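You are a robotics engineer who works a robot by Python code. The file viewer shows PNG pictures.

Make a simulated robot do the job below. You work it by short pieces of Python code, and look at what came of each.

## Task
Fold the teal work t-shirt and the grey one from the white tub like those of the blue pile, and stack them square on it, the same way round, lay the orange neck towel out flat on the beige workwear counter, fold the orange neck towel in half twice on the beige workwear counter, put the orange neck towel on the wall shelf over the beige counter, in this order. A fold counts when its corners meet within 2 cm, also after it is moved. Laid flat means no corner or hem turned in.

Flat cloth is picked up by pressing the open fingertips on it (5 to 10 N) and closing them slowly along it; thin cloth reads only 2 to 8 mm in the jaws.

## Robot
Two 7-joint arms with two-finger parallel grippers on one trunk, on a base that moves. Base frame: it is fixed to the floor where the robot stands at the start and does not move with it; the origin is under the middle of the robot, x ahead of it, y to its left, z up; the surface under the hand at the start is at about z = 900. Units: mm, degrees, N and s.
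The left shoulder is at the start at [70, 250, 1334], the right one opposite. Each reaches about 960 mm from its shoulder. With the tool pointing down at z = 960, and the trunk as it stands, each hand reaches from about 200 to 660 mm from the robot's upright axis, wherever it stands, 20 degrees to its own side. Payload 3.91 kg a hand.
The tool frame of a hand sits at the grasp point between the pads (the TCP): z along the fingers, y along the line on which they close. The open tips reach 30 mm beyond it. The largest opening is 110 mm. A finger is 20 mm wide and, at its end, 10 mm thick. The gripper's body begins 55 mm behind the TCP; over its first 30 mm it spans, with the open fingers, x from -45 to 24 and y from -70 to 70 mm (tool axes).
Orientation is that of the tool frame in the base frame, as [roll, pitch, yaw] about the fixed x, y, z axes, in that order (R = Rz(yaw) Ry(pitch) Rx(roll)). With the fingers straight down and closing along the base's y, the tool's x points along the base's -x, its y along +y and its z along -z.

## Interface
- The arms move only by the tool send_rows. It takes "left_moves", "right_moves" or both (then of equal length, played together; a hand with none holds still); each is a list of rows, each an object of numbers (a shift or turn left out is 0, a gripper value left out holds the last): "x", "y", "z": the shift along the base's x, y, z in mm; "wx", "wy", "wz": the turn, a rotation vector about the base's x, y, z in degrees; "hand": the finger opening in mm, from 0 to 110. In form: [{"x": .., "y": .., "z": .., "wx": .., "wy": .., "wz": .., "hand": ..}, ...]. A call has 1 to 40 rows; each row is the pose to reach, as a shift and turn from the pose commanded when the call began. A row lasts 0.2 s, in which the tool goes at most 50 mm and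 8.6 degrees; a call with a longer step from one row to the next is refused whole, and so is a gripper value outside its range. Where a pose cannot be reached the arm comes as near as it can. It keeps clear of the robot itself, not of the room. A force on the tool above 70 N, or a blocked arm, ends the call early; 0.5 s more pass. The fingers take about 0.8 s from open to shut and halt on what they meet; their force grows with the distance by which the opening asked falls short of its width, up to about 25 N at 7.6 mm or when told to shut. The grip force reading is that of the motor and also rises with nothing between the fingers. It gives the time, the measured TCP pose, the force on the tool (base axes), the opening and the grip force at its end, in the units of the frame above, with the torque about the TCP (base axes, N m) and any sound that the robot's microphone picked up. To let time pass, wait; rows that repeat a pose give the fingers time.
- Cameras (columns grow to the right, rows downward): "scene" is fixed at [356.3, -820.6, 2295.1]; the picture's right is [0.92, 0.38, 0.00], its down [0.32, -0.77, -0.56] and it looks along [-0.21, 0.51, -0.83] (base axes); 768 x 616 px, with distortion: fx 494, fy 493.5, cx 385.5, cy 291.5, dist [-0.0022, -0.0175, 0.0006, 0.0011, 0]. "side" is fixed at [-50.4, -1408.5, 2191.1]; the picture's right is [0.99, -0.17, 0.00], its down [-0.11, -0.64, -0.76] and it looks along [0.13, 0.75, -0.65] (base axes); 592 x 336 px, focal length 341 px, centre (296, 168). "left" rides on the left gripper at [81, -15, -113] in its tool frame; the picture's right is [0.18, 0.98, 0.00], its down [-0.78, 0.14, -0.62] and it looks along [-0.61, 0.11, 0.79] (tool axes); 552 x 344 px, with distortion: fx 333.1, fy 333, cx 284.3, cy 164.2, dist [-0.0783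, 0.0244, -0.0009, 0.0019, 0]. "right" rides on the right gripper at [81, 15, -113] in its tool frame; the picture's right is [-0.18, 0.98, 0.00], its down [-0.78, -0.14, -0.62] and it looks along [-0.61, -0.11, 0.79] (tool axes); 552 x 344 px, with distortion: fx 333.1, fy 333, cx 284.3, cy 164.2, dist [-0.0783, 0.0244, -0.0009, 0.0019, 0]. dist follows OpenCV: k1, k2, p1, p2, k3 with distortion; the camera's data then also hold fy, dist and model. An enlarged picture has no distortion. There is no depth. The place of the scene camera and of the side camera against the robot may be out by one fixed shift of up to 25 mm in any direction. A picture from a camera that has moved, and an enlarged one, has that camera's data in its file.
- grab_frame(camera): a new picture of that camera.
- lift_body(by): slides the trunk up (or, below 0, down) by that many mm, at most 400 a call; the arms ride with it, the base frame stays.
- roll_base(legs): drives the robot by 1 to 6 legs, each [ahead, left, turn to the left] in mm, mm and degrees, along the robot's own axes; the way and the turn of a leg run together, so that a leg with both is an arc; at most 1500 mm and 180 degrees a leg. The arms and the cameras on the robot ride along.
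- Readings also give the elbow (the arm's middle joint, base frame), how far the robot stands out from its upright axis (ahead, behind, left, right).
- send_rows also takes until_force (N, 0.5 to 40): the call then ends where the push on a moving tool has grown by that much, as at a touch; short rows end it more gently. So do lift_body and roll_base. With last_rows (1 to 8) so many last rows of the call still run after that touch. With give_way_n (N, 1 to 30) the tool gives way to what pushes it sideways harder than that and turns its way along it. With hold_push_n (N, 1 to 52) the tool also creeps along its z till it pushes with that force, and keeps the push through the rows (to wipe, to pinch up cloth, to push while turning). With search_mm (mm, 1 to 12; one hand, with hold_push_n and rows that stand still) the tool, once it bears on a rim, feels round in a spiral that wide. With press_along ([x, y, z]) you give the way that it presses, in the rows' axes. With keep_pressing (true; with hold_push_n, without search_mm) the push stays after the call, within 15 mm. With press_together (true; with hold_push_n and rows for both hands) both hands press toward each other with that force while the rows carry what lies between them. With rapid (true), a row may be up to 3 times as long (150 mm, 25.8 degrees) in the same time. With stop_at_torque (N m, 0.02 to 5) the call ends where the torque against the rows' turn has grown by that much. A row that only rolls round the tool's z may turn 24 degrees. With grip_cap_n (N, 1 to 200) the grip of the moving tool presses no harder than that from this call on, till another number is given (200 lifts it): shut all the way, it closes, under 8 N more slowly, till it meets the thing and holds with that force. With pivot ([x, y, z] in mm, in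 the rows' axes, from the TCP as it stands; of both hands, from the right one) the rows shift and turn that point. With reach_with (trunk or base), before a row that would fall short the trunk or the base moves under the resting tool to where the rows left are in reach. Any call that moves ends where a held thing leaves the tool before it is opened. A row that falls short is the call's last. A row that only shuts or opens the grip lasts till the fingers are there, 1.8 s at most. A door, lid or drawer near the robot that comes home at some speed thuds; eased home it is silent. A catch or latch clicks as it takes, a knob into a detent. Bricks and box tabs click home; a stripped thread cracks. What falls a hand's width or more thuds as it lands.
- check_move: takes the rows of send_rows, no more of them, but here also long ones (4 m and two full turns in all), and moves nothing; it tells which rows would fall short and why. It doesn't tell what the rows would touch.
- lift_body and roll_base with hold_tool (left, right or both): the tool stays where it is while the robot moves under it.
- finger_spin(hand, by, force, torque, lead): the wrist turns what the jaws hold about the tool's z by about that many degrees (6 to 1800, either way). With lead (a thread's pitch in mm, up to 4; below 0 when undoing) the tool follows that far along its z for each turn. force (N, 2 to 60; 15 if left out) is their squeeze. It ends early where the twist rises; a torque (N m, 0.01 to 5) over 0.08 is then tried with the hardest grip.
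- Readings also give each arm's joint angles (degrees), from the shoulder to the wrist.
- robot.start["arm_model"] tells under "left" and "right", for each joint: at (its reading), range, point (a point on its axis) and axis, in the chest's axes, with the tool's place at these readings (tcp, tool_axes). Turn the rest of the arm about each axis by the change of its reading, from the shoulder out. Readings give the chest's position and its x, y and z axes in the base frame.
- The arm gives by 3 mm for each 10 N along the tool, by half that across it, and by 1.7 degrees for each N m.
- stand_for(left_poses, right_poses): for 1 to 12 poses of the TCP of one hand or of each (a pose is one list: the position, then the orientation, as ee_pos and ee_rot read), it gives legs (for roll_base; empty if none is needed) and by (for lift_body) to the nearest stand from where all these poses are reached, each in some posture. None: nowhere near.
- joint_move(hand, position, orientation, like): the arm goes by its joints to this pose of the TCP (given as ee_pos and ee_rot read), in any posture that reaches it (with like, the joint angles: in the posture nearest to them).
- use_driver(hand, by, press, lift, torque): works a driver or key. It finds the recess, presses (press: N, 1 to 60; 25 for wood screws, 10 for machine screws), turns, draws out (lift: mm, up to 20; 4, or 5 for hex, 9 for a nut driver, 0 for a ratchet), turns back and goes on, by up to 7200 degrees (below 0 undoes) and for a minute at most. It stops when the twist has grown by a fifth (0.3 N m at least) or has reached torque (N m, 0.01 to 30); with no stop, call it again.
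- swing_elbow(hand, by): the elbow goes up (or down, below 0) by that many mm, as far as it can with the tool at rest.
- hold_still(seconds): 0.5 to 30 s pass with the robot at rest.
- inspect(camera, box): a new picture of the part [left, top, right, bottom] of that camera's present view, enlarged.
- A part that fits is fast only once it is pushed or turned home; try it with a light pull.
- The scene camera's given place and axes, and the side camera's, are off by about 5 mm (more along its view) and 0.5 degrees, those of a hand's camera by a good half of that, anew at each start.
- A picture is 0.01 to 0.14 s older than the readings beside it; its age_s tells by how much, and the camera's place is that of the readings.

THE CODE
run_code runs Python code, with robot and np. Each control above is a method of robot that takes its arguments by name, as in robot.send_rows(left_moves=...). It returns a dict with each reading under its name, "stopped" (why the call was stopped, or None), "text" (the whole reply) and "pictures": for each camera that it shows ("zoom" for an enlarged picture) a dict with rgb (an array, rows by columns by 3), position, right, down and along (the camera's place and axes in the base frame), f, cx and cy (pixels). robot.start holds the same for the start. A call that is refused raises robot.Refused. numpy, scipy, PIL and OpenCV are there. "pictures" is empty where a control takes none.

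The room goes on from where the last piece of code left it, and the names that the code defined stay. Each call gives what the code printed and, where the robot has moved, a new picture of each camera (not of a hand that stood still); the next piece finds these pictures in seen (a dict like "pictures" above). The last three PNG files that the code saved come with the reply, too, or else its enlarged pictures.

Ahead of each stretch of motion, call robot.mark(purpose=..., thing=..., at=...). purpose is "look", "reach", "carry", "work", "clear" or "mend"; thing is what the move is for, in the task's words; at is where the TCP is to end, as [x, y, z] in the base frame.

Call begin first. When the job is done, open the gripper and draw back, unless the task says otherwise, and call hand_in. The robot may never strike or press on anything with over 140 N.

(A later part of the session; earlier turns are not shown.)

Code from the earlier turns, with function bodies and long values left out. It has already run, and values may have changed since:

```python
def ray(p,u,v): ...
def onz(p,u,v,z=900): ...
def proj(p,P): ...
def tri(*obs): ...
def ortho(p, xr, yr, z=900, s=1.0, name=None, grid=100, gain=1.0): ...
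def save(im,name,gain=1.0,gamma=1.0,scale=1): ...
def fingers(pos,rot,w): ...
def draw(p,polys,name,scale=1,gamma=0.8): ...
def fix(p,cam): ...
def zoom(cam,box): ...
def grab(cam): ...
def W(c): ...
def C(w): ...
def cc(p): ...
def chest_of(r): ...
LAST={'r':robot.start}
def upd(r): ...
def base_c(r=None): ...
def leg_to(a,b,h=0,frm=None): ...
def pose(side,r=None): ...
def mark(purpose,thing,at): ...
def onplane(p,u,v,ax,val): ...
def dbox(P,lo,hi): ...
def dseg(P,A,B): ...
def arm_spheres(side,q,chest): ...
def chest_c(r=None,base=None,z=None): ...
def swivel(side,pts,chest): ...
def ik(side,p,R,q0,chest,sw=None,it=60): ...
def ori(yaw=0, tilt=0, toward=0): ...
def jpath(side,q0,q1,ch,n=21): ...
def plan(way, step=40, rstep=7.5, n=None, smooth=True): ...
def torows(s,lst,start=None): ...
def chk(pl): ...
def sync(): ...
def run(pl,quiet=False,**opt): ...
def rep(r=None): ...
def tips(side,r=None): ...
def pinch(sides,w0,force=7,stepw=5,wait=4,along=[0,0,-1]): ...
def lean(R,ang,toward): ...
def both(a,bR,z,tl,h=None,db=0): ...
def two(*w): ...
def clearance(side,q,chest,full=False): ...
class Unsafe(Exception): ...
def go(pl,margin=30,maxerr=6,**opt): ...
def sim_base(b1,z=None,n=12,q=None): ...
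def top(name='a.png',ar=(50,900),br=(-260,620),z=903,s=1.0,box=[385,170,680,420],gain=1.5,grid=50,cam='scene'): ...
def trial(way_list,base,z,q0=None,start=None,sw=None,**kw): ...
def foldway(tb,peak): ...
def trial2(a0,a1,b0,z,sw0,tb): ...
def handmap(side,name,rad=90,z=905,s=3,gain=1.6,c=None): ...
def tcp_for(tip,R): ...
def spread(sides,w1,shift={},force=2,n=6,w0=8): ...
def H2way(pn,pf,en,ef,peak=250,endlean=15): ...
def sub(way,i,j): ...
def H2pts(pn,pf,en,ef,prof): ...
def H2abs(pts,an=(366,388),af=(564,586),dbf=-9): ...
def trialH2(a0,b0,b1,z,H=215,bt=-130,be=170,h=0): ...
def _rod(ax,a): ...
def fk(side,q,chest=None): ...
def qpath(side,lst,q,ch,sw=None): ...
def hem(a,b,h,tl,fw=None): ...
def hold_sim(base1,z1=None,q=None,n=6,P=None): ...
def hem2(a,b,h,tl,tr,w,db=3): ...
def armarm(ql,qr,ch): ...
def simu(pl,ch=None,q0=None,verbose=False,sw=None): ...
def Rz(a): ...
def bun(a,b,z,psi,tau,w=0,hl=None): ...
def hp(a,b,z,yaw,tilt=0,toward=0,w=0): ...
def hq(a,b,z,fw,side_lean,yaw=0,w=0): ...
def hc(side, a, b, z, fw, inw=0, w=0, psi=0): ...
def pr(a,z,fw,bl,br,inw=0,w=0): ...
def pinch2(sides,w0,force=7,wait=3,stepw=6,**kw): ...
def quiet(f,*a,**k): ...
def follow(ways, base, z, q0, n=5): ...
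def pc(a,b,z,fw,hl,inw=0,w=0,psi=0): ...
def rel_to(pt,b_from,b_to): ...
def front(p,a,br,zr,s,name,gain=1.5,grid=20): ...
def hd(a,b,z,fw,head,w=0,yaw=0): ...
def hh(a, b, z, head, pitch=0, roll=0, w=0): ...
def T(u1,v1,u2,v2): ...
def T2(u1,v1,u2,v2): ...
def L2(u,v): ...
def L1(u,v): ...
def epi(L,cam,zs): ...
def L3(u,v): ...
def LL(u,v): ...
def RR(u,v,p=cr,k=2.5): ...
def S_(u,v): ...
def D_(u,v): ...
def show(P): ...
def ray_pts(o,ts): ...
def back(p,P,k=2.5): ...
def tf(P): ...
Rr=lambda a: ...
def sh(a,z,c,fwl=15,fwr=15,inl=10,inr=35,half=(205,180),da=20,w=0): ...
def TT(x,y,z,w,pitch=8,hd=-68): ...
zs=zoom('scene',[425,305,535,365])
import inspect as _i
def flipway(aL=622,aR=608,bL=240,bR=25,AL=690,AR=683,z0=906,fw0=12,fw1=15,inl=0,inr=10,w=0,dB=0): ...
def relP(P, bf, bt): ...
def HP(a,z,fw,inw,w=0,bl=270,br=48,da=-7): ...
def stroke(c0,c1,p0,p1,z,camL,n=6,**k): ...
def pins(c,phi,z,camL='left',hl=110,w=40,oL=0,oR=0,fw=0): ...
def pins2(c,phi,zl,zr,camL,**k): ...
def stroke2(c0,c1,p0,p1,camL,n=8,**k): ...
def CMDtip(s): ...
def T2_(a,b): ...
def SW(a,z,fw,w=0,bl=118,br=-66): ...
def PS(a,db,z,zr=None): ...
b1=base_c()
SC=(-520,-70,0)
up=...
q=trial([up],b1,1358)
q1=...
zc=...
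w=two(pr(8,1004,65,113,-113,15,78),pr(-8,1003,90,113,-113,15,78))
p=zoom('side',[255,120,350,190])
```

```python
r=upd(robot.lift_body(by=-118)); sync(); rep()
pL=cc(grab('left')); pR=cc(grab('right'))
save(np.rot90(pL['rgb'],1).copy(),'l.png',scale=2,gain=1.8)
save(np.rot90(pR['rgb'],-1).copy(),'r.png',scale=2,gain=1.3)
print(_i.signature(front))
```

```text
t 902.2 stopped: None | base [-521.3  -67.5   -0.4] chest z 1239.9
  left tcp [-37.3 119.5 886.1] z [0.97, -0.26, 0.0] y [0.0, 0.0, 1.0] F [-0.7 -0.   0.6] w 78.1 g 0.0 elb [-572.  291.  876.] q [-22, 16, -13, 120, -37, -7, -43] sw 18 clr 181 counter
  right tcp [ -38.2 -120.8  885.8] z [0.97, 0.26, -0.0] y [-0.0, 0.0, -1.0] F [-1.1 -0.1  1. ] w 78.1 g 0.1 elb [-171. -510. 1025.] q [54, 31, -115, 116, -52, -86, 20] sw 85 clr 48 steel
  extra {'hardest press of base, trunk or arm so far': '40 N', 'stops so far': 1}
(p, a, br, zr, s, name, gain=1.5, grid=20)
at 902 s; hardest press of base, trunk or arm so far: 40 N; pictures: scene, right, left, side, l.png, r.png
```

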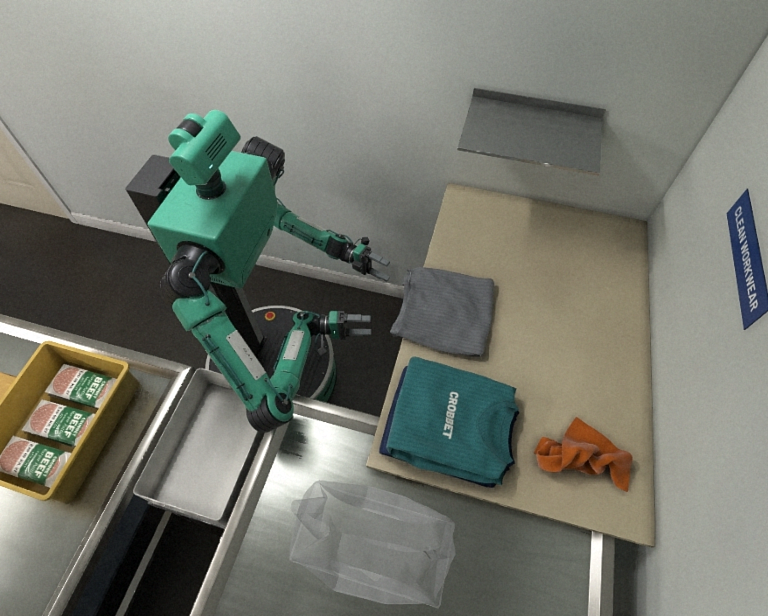

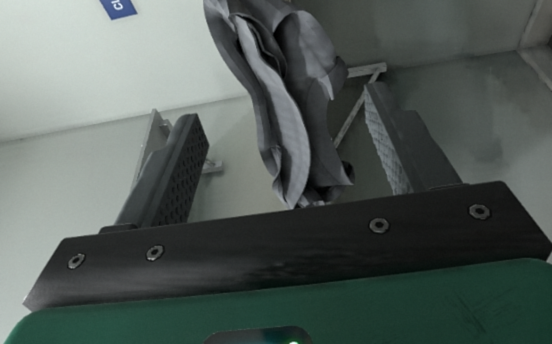

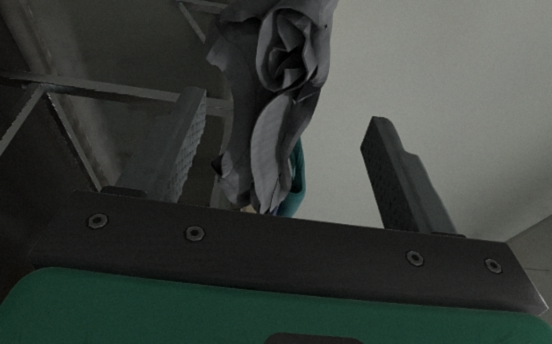

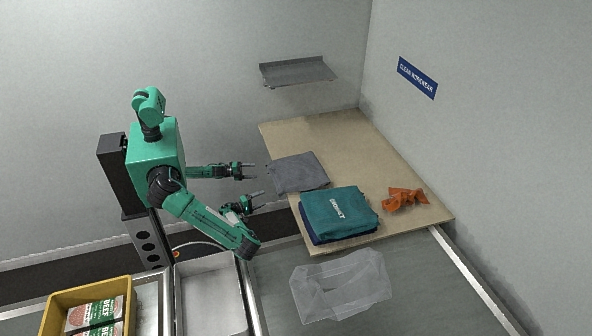

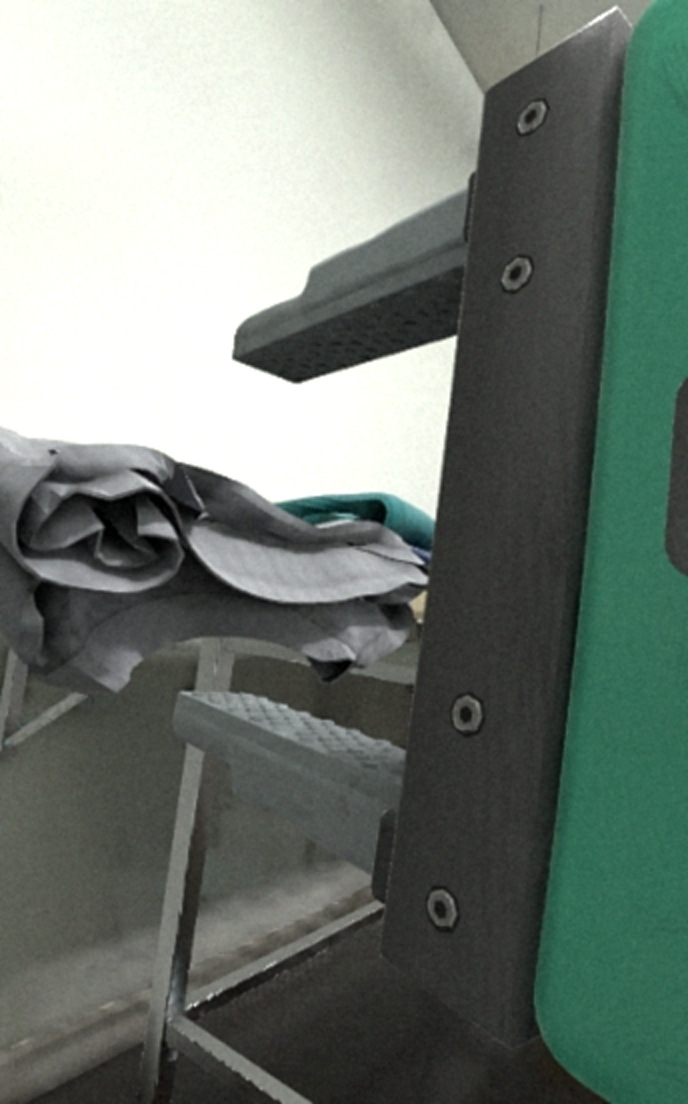

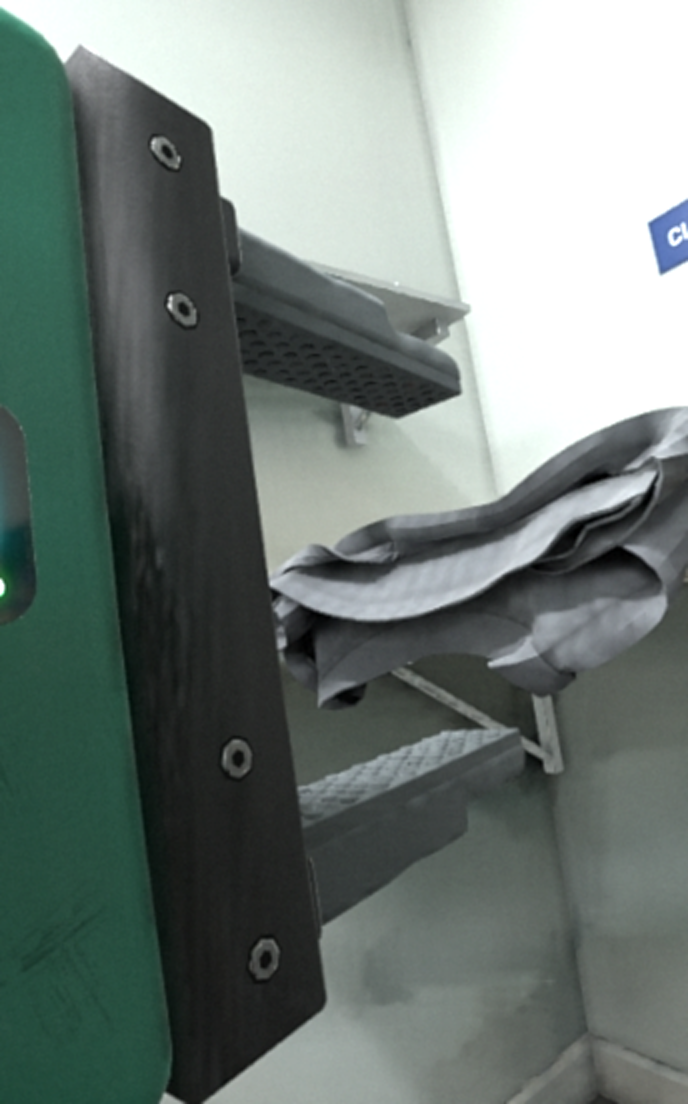

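```python
front(pL,60,(-180,180),(810,960),3,'l.png',gain=2.0)
front(pR,60,(-180,180),(810,960),3,'r.png',gain=1.4)
# neck tips by both hand cameras (pixel positions in the unrotated pictures)
for nm,a,b in (('neck L',(207,59),(353,184)),('neck R',(212,166),(347,66))):
    print(nm,tri((pL,*a),(pR,*b)))
```

```text
neck L (array([ 70.8,  80.2, 836.7]), [3.7558369488058894, 3.755836948805769])
neck R (array([ 84.3, -65.5, 838. ]), [3.0347862583550365, 3.0347862583546417])
at 902 s; hardest press of base, trunk or arm so far: 40 N; pictures: l.png, r.png
```

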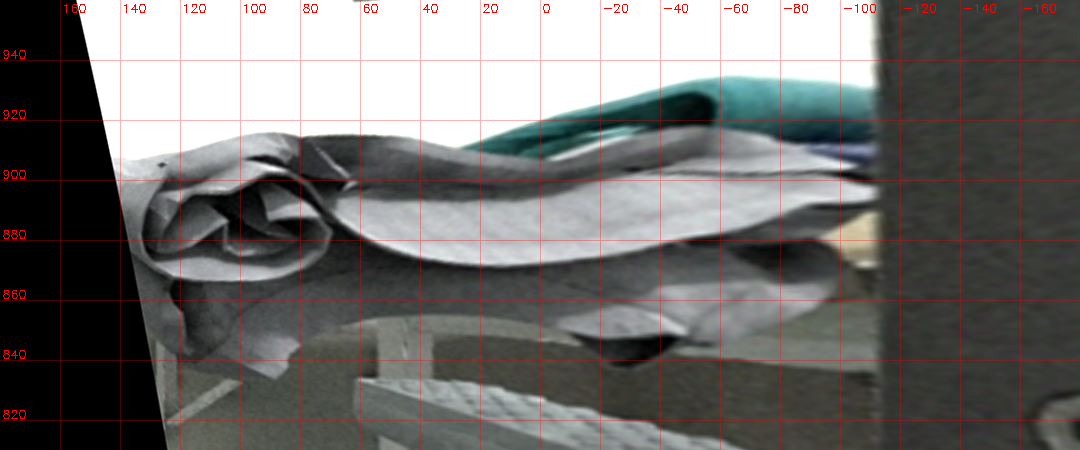

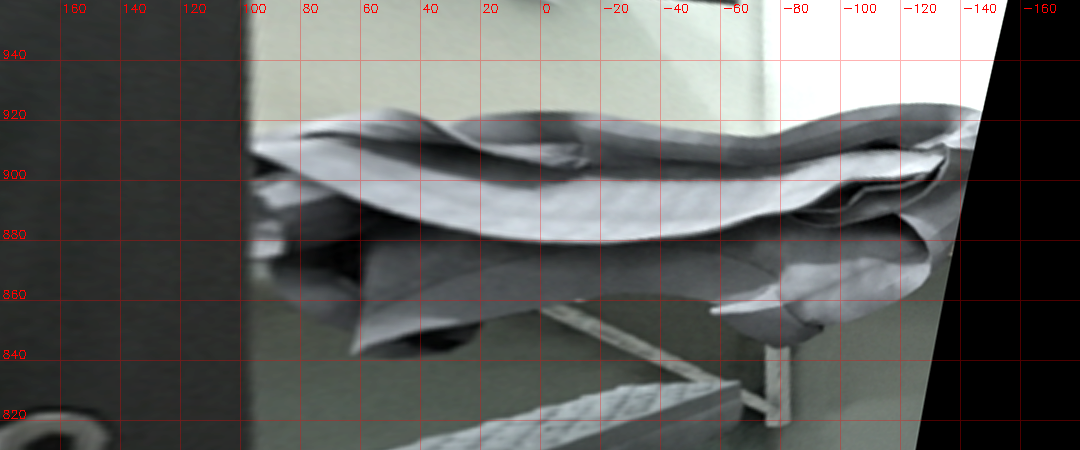

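```python
def CL(a,z,w): return pr(a,z,90,101,-105,15,w)
r=go(plan(two(CL(30,876,108),CL(126,876,108)),step=24),margin=25)
pL=cc(grab('left')); pR=cc(grab('right'))
save(np.rot90(pL['rgb'],1).copy(),'l.png',scale=2,gain=1.8)
save(np.rot90(pR['rgb'],-1).copy(),'r.png',scale=2,gain=1.3)
p=zoom('scene',[370,250,450,360]); save(p['rgb'],'s.png',gain=1.6,scale=1.5)
```

```text
sim left 6 rows; clear (44, 'counter', 17, 5) err 0 q [-1, 17, -19, 103, -33, -9, -41] elb [-431.  292.  855.] sw 23
 sim right 6 rows; clear (44, 'counter', 18, 5) err 0 q [60, 27, -110, 97, -45, -71, 28] elb [-139. -484. 1052.] sw 92
t 904.4 stopped: None | base [-521.3  -67.5   -0.4] chest z 1239.6
  left tcp [ 97.8 109.1 874.3] z [0.97, -0.26, -0.0] y [0.0, -0.0, 1.0] F [-0.4 -0.2  0.7] w 108.0 g 0.0 elb [-433.  292.  855.] q [-1, 17, -19, 103, -33, -10, -42] sw 22 clr 47 counter
  right tcp [  97.8 -112.9  874.6] z [0.97, 0.26, -0.0] y [-0.0, 0.0, -1.0] F [-0.9  0.   1.2] w 108.0 g 0.2 elb [-139. -485. 1050.] q [60, 27, -110, 98, -45, -71, 28] sw 92 clr 46 counter
  extra {'hardest press of base, trunk or arm so far': '40 N', 'stops so far': 1}
at 905 s; hardest press of base, trunk or arm so far: 40 N; pictures: scene, right, left, side, l.png, r.png, s.png
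```

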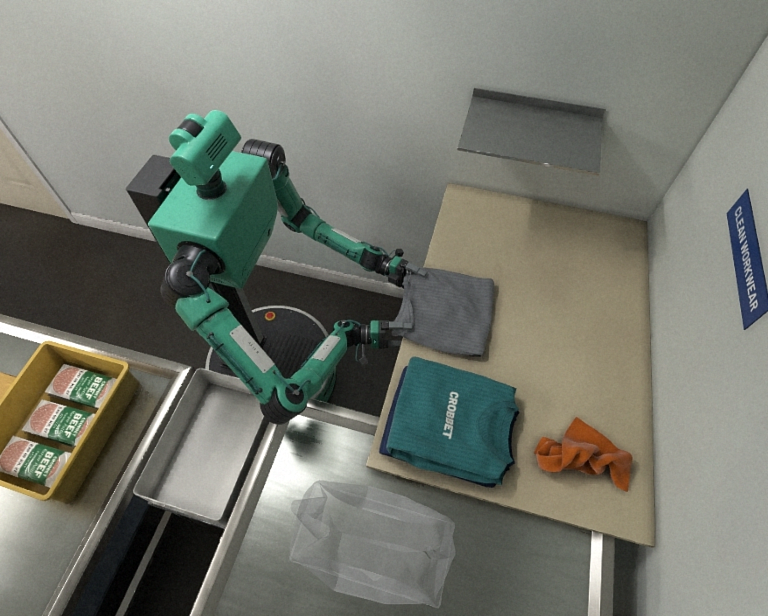

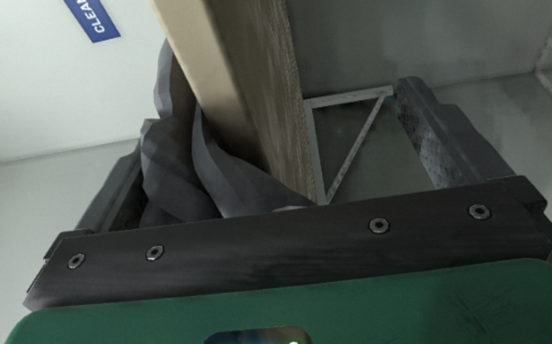

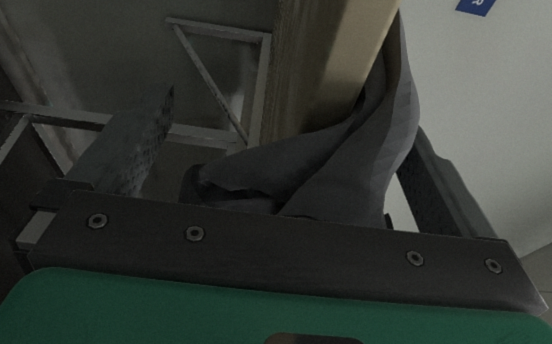

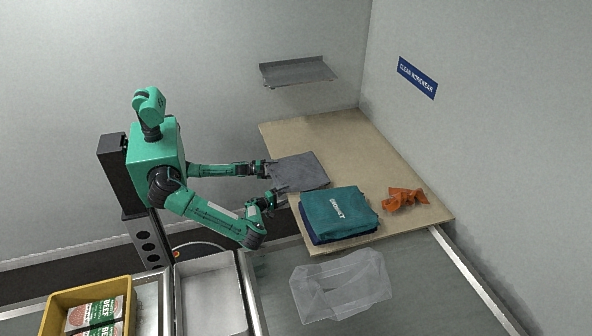

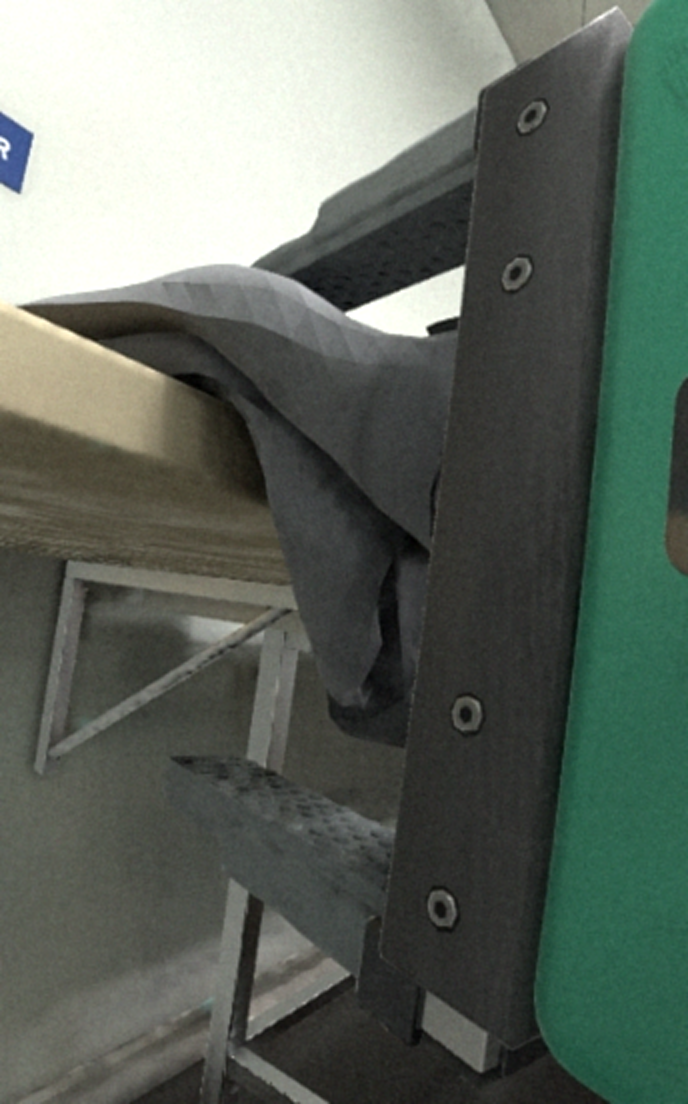

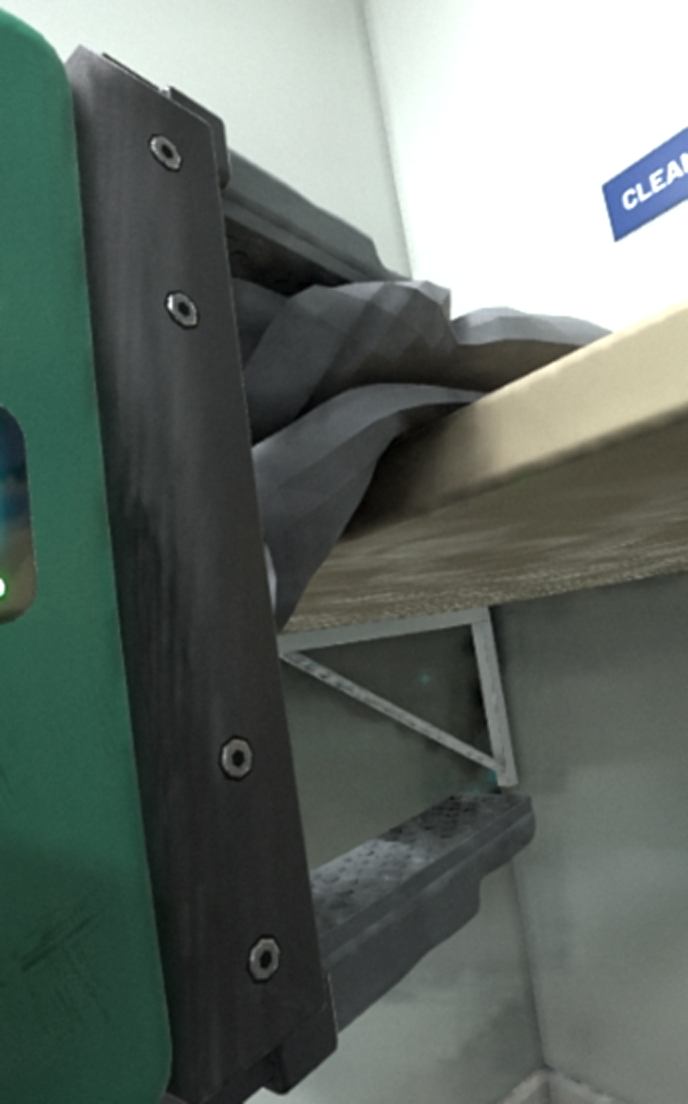

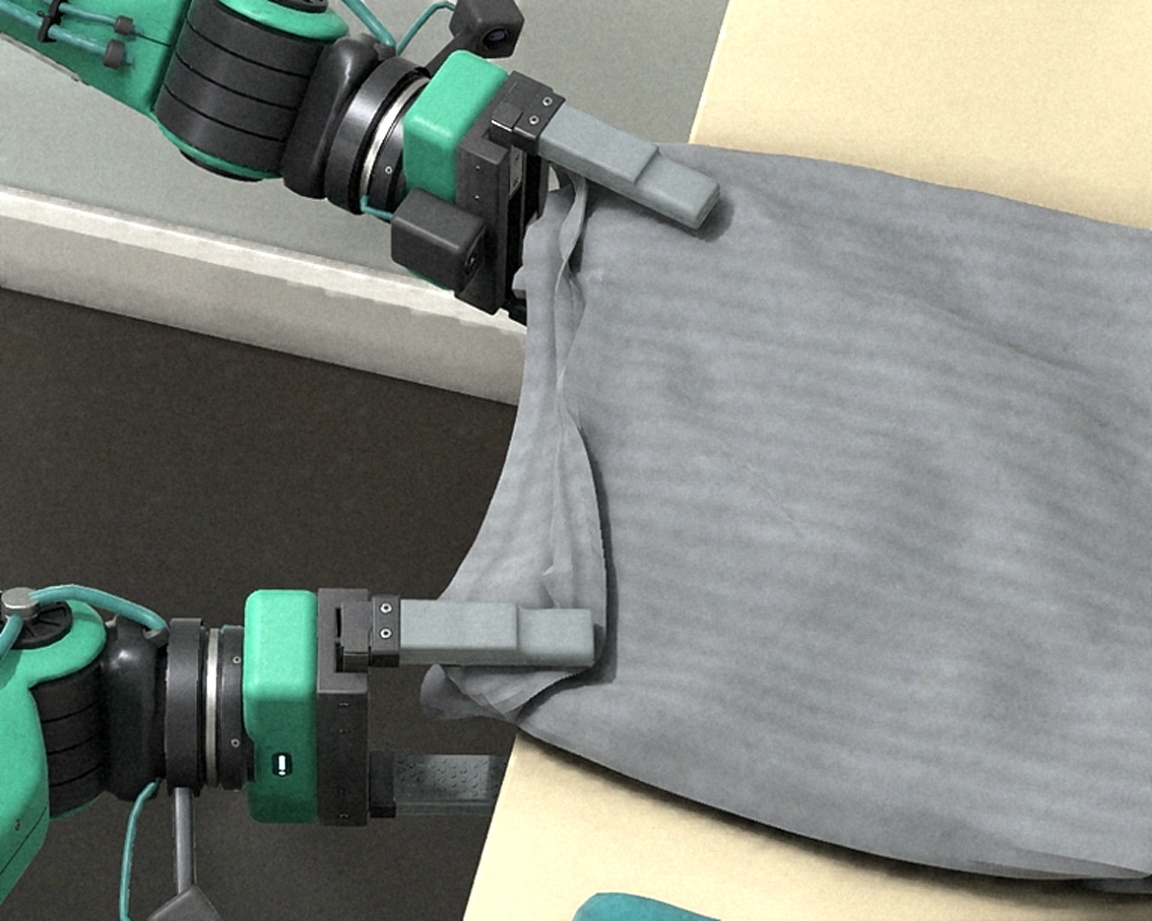

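```python
rep()
pl_=grab('left'); pr_=grab('right')
save(pl_['rgb'],'l.png',1.0,1.0,1.6); save(pr_['rgb'],'r.png',1.0,1.0,1.6)
top('s1.png',(-50,500),(-300,300),905,1.6,[330,200,600,440])
import inspect as _i
```

```text
t 904.4 stopped: None | base [-521.3  -67.5   -0.4] chest z 1239.6
  left tcp [ 97.8 109.1 874.3] z [0.97, -0.26, -0.0] y [0.0, -0.0, 1.0] F [-0.4 -0.2  0.7] w 108.0 g 0.0 elb [-433.  292.  855.] q [-1, 17, -19, 103, -33, -10, -42] sw 22 clr 47 counter
  right tcp [  97.8 -112.9  874.6] z [0.97, 0.26, -0.0] y [-0.0, 0.0, -1.0] F [-0.9  0.   1.2] w 108.0 g 0.2 elb [-139. -485. 1050.] q [60, 27, -110, 98, -45, -71, 28] sw 92 clr 46 counter
  extra {'hardest press of base, trunk or arm so far': '40 N', 'stops so far': 1}
at 905 s; hardest press of base, trunk or arm so far: 40 N; pictures: l.png, r.png, s1.png
```

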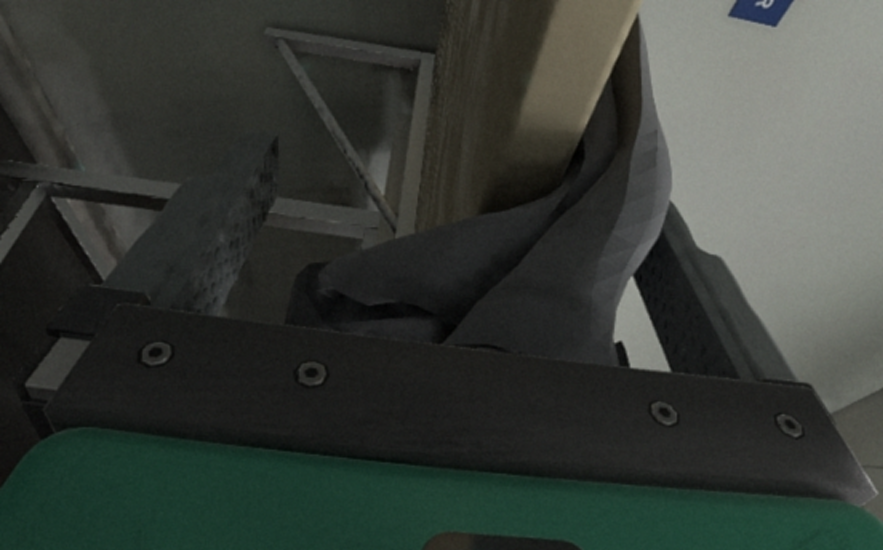

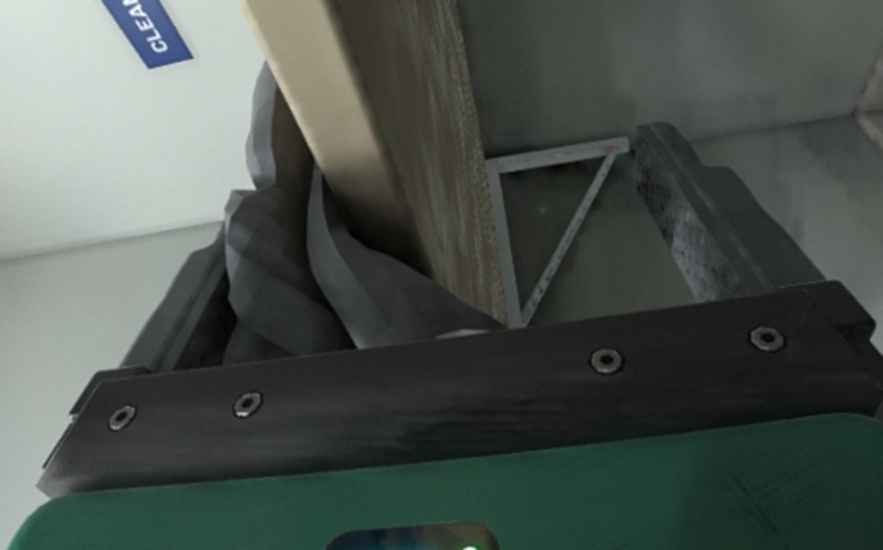

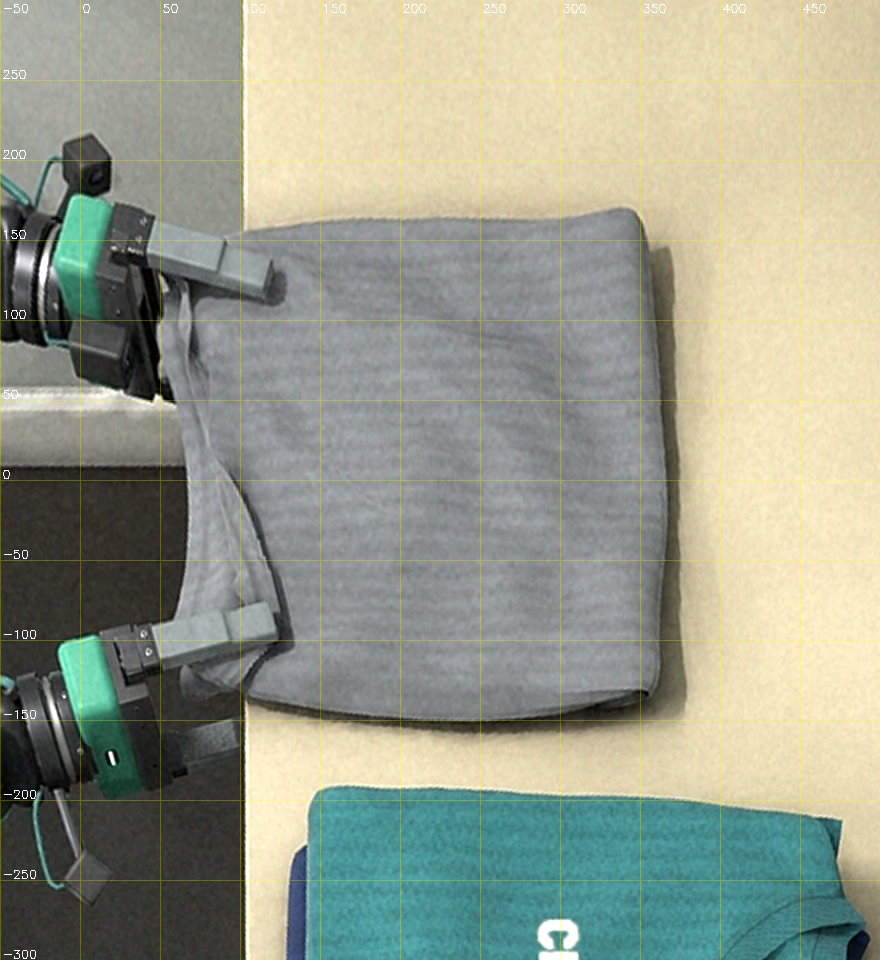

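```python
top('s1.png',(20,220),(-190,60),925,4.0,[400,320,500,420])
p=grab('side'); 
u=proj(cc(p),np.array([110,-100,910.])); print(u)
u=np.array(u).ravel()
z=zoom('side',[int(u[0]-35),int(u[1]-25),int(u[0]+35),int(u[1]+20)]); save(z['rgb'],'sd.png',1.3,1.0,1.5)
p=grab('scene'); u=np.array(proj(cc(p),np.array([110,-100,910.]))).ravel(); print(u)
z=zoom('scene',[int(u[0]-45),int(u[1]-45),int(u[0]+45),int(u[1]+35)]); save(z['rgb'],'sc.png',1.3,1.0,1.3)
```

```text
[285.  187.5]
[407.8 327.6]
at 905 s; hardest press of base, trunk or arm so far: 40 N; pictures: s1.png, sd.png, sc.png
```

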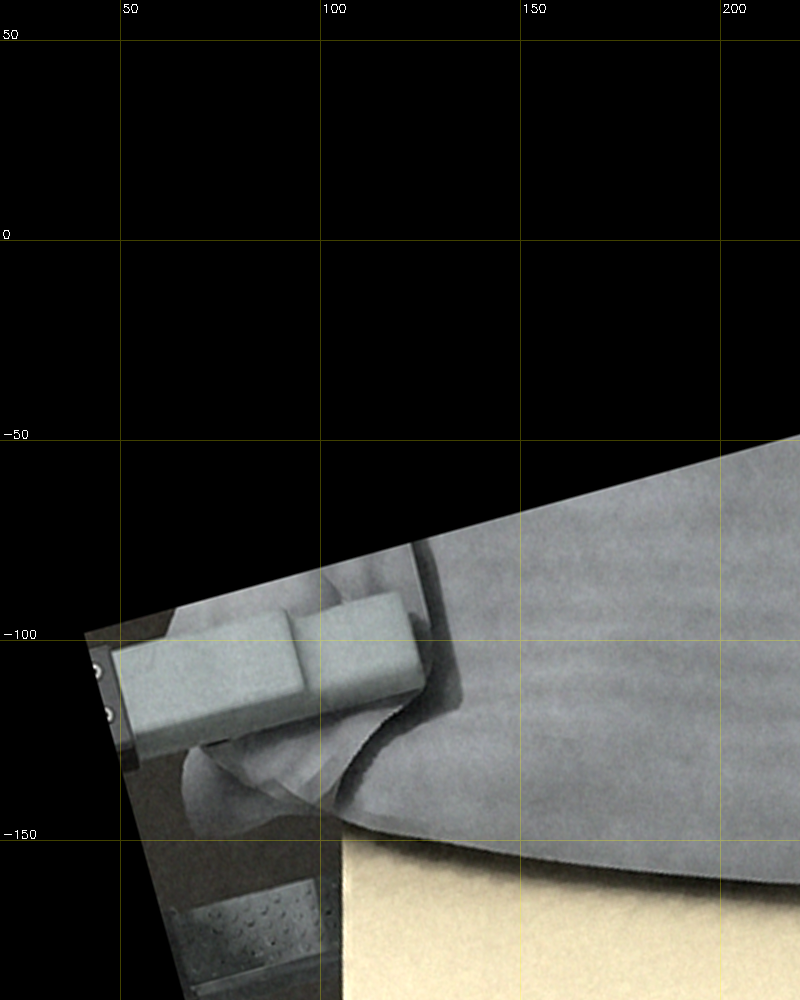

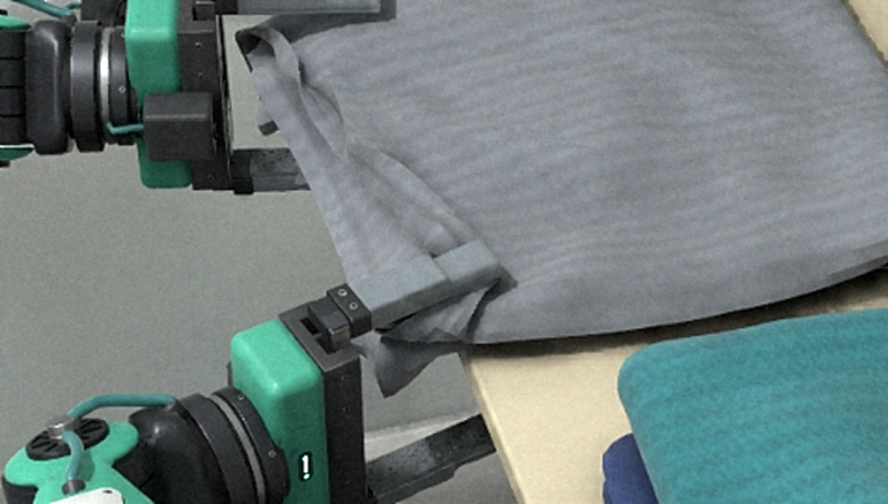

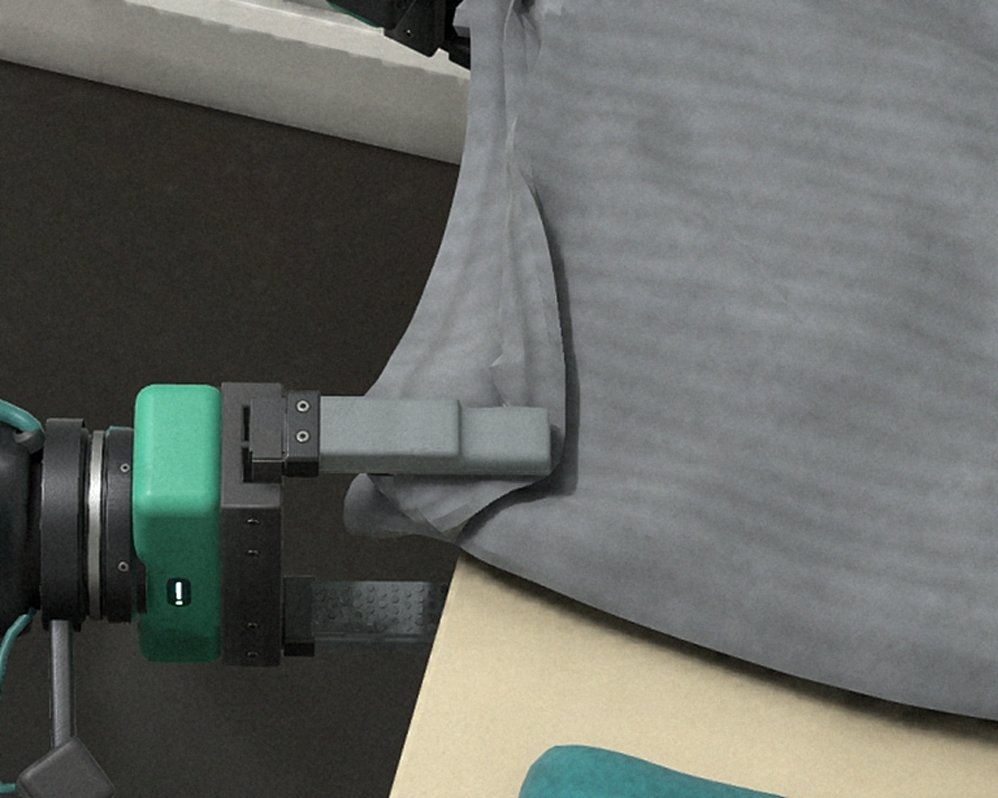

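```python
mark('mend','grey t-shirt',[72,-119,866])
def RC(a,z,w,b=None):
    bb=-105-(126-a)*np.tan(np.radians(15))*0 if b is None else b
    return hc('right',a,bb,z,90,15,w)
pl=plan({'right':[RC(104,873,108),RC(84,869,108),RC(68,864,108)]},step=14)
print(simu(pl))
r=go(pl,margin=20); rep()
pr_=grab('right'); save(pr_['rgb'],'r.png',1.3,1.0,1.6)
z=zoom('side',[250,162,320,207]); save(z['rgb'],'sd.png',1.3,1.0,1.5)
z=zoom('scene',[352,272,452,362]); save(z['rgb'],'sc.png',1.3,1.0,1.3)
```

```text
Traceback (most recent call last):
  File "code327", line 6, in <module>
    print(simu(pl))
          ~~~~^^^^
  File "code70", line 6, in simu
    ch=ch or chest_c(); outq={}; mc=1e9; ME=0; QS={}
             ~~~~~~~^^
  File "code13", line 28, in chest_c
    cp,cR=chest_of(r); cp=C(cp);
                          ~^^^^
  File "code8", line 11, in C
    def C(w): return np.asarray(w,float)@RC        # base frame -> counter frame
                     ~~~~~~~~~~~~~~~~~~~^~~
ValueError: matmul: Input operand 1 does not have enough dimensions (has 0, gufunc core with signature (n?,k),(k,m?)->(n?,m?) requires 1)
at 905 s; hardest press of base, trunk or arm so far: 40 N; pictures: none, as the robot has not moved
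```

```python
import linecache
RC=np.array([[np.cos(np.radians(7.1)),-np.sin(np.radians(7.1)),0],[np.sin(np.radians(7.1)),np.cos(np.radians(7.1)),0],[0,0,1]])
rep()
mark('mend','grey t-shirt',[72,-112,866])
def RCL(a,z,w,b=-105): return hc('right',a,b,z,90,15,w)
pl=plan({'right':[RCL(104,873,108),RCL(84,869,108),RCL(68,864,108)]},step=14)
r=go(pl,margin=20); rep()
pr_=grab('right'); save(pr_['rgb'],'r.png',1.3,1.0,1.6)
z=zoom('side',[250,162,320,207]); save(z['rgb'],'sd.png',1.3,1.0,1.5)
z=zoom('scene',[352,272,452,362]); save(z['rgb'],'sc.png',1.3,1.0,1.3)
```

```text
t 904.4 stopped: None | base [-521.3  -67.5   -0.4] chest z 1239.6
  left tcp [ 97.8 109.1 874.3] z [0.97, -0.26, -0.0] y [0.0, -0.0, 1.0] F [-0.4 -0.2  0.7] w 108.0 g 0.0 elb [-433.  292.  855.] q [-1, 17, -19, 103, -33, -10, -42] sw 22 clr 47 counter
  right tcp [  97.8 -112.9  874.6] z [0.97, 0.26, -0.0] y [-0.0, 0.0, -1.0] F [-0.9  0.   1.2] w 108.0 g 0.2 elb [-139. -485. 1050.] q [60, 27, -110, 98, -45, -71, 28] sw 92 clr 46 counter
  extra {'hardest press of base, trunk or arm so far': '40 N', 'stops so far': 1}
 sim right 5 rows; clear (51, 'steel', 10, 4) err 0 q [56, 28, -112, 103, -48, -77, 26] elb [-154. -492. 1033.] sw 89
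t 906.2 stopped: None | base [-521.3  -67.5   -0.4] chest z 1239.9
  left tcp [ 97.7 109.2 874.4] z [0.97, -0.26, -0.0] y [0.0, -0.0, 1.0] F [-0.6 -0.2  0.6] w 108.0 g 0.2 elb [-433.  292.  856.] q [-1, 17, -19, 103, -33, -10, -42] sw 23 clr 46 counter
  right tcp [  38.9 -112.7  864.1] z [0.97, 0.26, -0.0] y [-0.0, 0.0, -1.0] F [-1.5 -0.4  0.8] w 108.0 g 0.0 elb [-155. -493. 1032.] q [56, 28, -112, 104, -48, -78, 25] sw 89 clr 50 steel
  extra {'hardest press of base, trunk or arm so far': '40 N', 'stops so far': 1}
t 906.2 stopped: None | base [-521.3  -67.5   -0.4] chest z 1239.9
  left tcp [ 97.7 109.2 874.4] z [0.97, -0.26, -0.0] y [0.0, -0.0, 1.0] F [-0.6 -0.2  0.6] w 108.0 g 0.2 elb [-433.  292.  856.] q [-1, 17, -19, 103, -33, -10, -42] sw 23 clr 46 counter
  right tcp [  38.9 -112.7  864.1] z [0.97, 0.26, -0.0] y [-0.0, 0.0, -1.0] F [-1.5 -0.4  0.8] w 108.0 g 0.0 elb [-155. -493. 1032.] q [56, 28, -112, 104, -48, -78, 25] sw 89 clr 50 steel
  extra {'hardest press of base, trunk or arm so far': '40 N', 'stops so far': 1}
at 906 s; hardest press of base, trunk or arm so far: 40 N; pictures: scene, right, side, r.png, sd.png, sc.png
```

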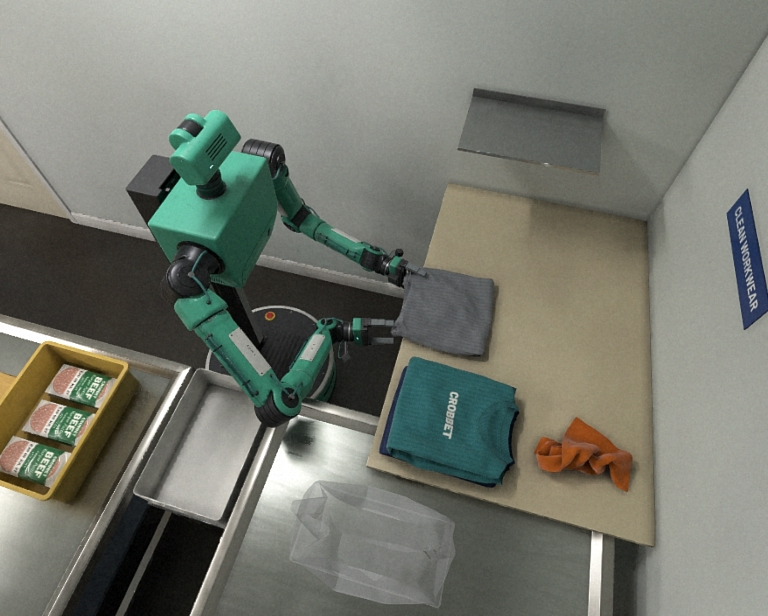

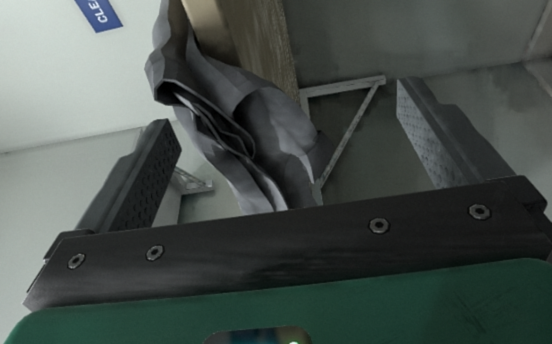

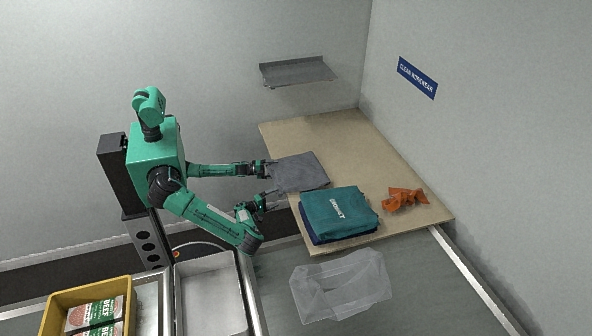

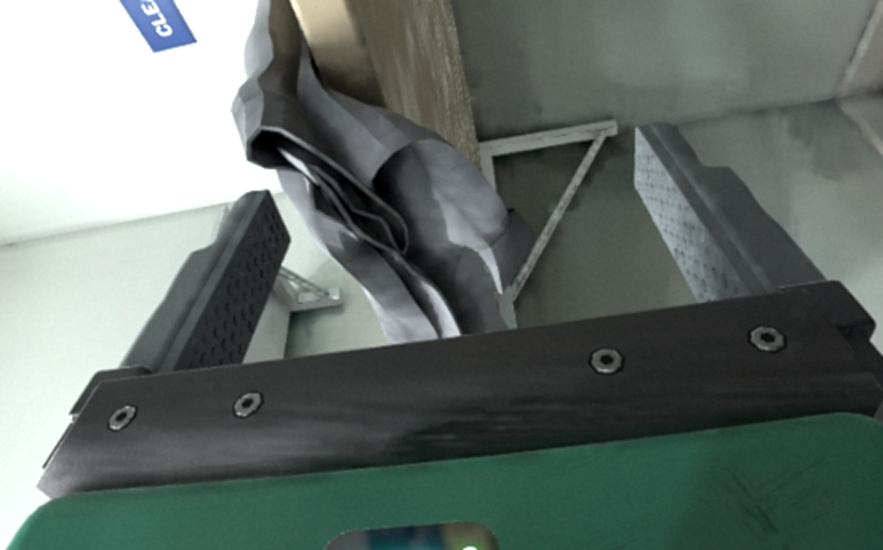

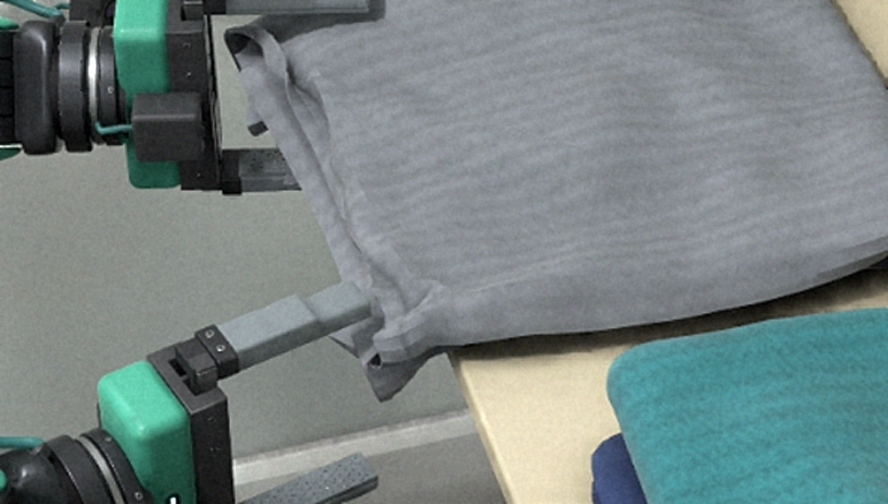

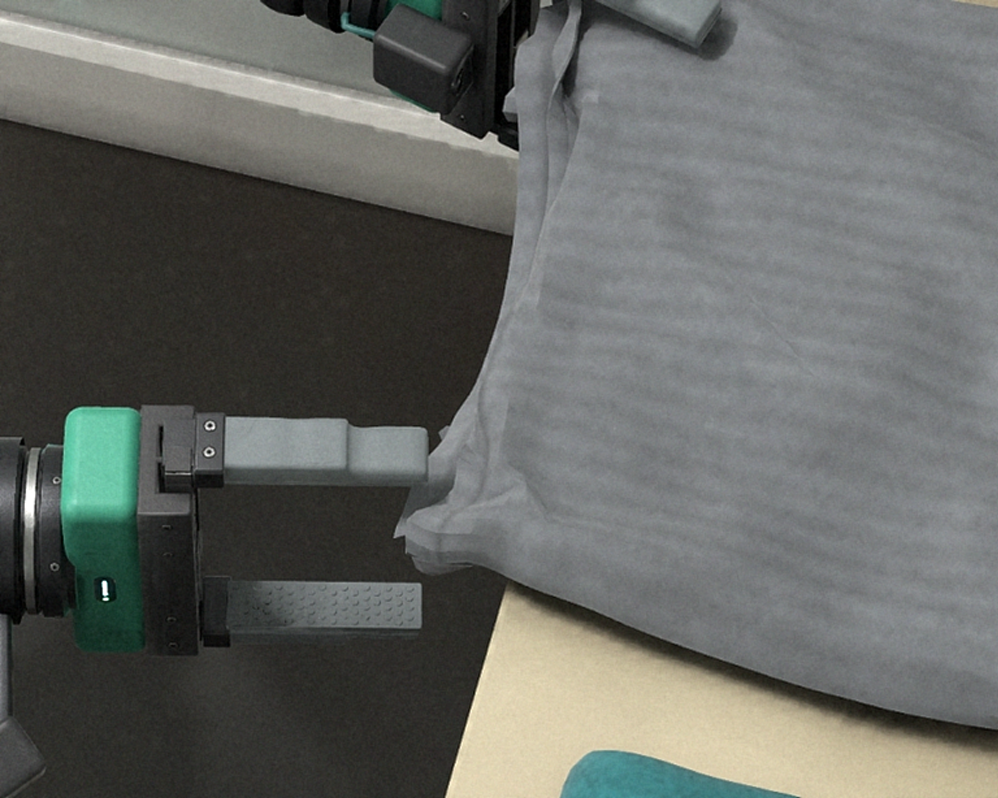

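```python
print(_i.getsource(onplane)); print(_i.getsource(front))
p=cc(pr_)
for b in (-130,-115,-100,-80):
    print(b,[np.round(onplane(p,u/1.6,v/1.6,[0,b,0],[0,1,0])).tolist() for u,v in ((232,108),(247,160),(528,230),(515,325),(410,245),(385,335))])
zs=zoom('side',[250,162,320,207]); zc=zoom('scene',[352,272,452,362])
print(zs['rgb'].shape,zc['rgb'].shape)
print(tri((cc(zs),380/1.5,400/1.5),(cc(zc),395/1.3,537/1.3)))
print(tri((cc(zs),368/1.5,362/1.5),(cc(zc),405/1.3,540/1.3)))
```

```text
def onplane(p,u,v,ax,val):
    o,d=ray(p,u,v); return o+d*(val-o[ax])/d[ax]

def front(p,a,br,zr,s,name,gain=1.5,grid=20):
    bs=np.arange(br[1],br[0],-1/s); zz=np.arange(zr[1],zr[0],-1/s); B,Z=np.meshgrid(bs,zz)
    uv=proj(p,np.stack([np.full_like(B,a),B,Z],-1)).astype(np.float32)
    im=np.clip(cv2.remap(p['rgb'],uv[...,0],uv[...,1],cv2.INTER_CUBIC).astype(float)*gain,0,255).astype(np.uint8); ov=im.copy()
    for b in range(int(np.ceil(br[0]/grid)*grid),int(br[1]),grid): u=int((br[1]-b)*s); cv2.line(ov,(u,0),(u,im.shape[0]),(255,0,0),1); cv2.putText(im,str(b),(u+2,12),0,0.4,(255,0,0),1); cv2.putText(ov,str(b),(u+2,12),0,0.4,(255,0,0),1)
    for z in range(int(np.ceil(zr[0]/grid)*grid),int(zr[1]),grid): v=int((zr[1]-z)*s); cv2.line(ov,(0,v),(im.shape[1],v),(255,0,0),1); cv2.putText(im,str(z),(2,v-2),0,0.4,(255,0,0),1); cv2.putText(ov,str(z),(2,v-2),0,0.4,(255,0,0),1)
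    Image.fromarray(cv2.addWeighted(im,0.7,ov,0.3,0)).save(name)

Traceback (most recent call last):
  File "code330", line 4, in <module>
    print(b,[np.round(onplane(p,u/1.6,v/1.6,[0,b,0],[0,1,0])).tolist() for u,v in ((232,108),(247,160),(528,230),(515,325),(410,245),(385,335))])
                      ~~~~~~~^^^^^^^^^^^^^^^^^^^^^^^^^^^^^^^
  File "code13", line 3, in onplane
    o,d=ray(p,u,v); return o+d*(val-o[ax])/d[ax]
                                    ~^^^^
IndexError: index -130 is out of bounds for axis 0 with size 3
at 906 s; hardest press of base, trunk or arm so far: 40 N; pictures: none, as the robot has not moved
```

```python
p=cc(pr_)
for b in (-140,-120,-100,-80):
    print(b,[np.round(onplane(p,u/1.6,v/1.6,1,b)).tolist() for u,v in ((232,108),(247,160),(528,230),(515,325),(410,245),(385,335))])
zs=zoom('side',[250,162,320,207]); zc=zoom('scene',[352,272,452,362])
print(zs['rgb'].shape,zc['rgb'].shape)
print(tri((cc(zs),380/1.5,400/1.5),(cc(zc),395/1.3,537/1.3)))
print(tri((cc(zs),368/1.5,362/1.5),(cc(zc),405/1.3,540/1.3)))
print(tri((cc(zs),435/1.5,288/1.5),(cc(zc),525/1.3,492/1.3)))
```

```text
-140 [[80.0, -140.0, 922.0], [55.0, -140.0, 912.0], [18.0, -140.0, 846.0], [-2.0, -140.0, 851.0], [19.0, -140.0, 869.0], [-1.0, -140.0, 874.0]]
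-120 [[112.0, -120.0, 940.0], [81.0, -120.0, 928.0], [35.0, -120.0, 845.0], [9.0, -120.0, 851.0], [36.0, -120.0, 874.0], [11.0, -120.0, 880.0]]
-100 [[144.0, -100.0, 958.0], [107.0, -100.0, 944.0], [52.0, -100.0, 844.0], [21.0, -100.0, 851.0], [53.0, -100.0, 879.0], [23.0, -100.0, 886.0]]
-80 [[176.0, -80.0, 976.0], [133.0, -80.0, 959.0], [69.0, -80.0, 843.0], [33.0, -80.0, 852.0], [70.0, -80.0, 884.0], [35.0, -80.0, 892.0]]
(336, 592, 3) (614, 768, 3)
(array([  62.5, -119.9,  871.3]), [10.161260201300792, 10.161260201300742])
(array([  63.2, -126.8,  897. ]), [1.2940722693419375, 1.2940722693419346])
(array([ 102.8, -106.8,  917.3]), [1.2562376080131035, 1.2562376080130786])
at 906 s; hardest press of base, trunk or arm so far: 40 N; pictures: 1010_zoom.png, 1011_zoom.png
```

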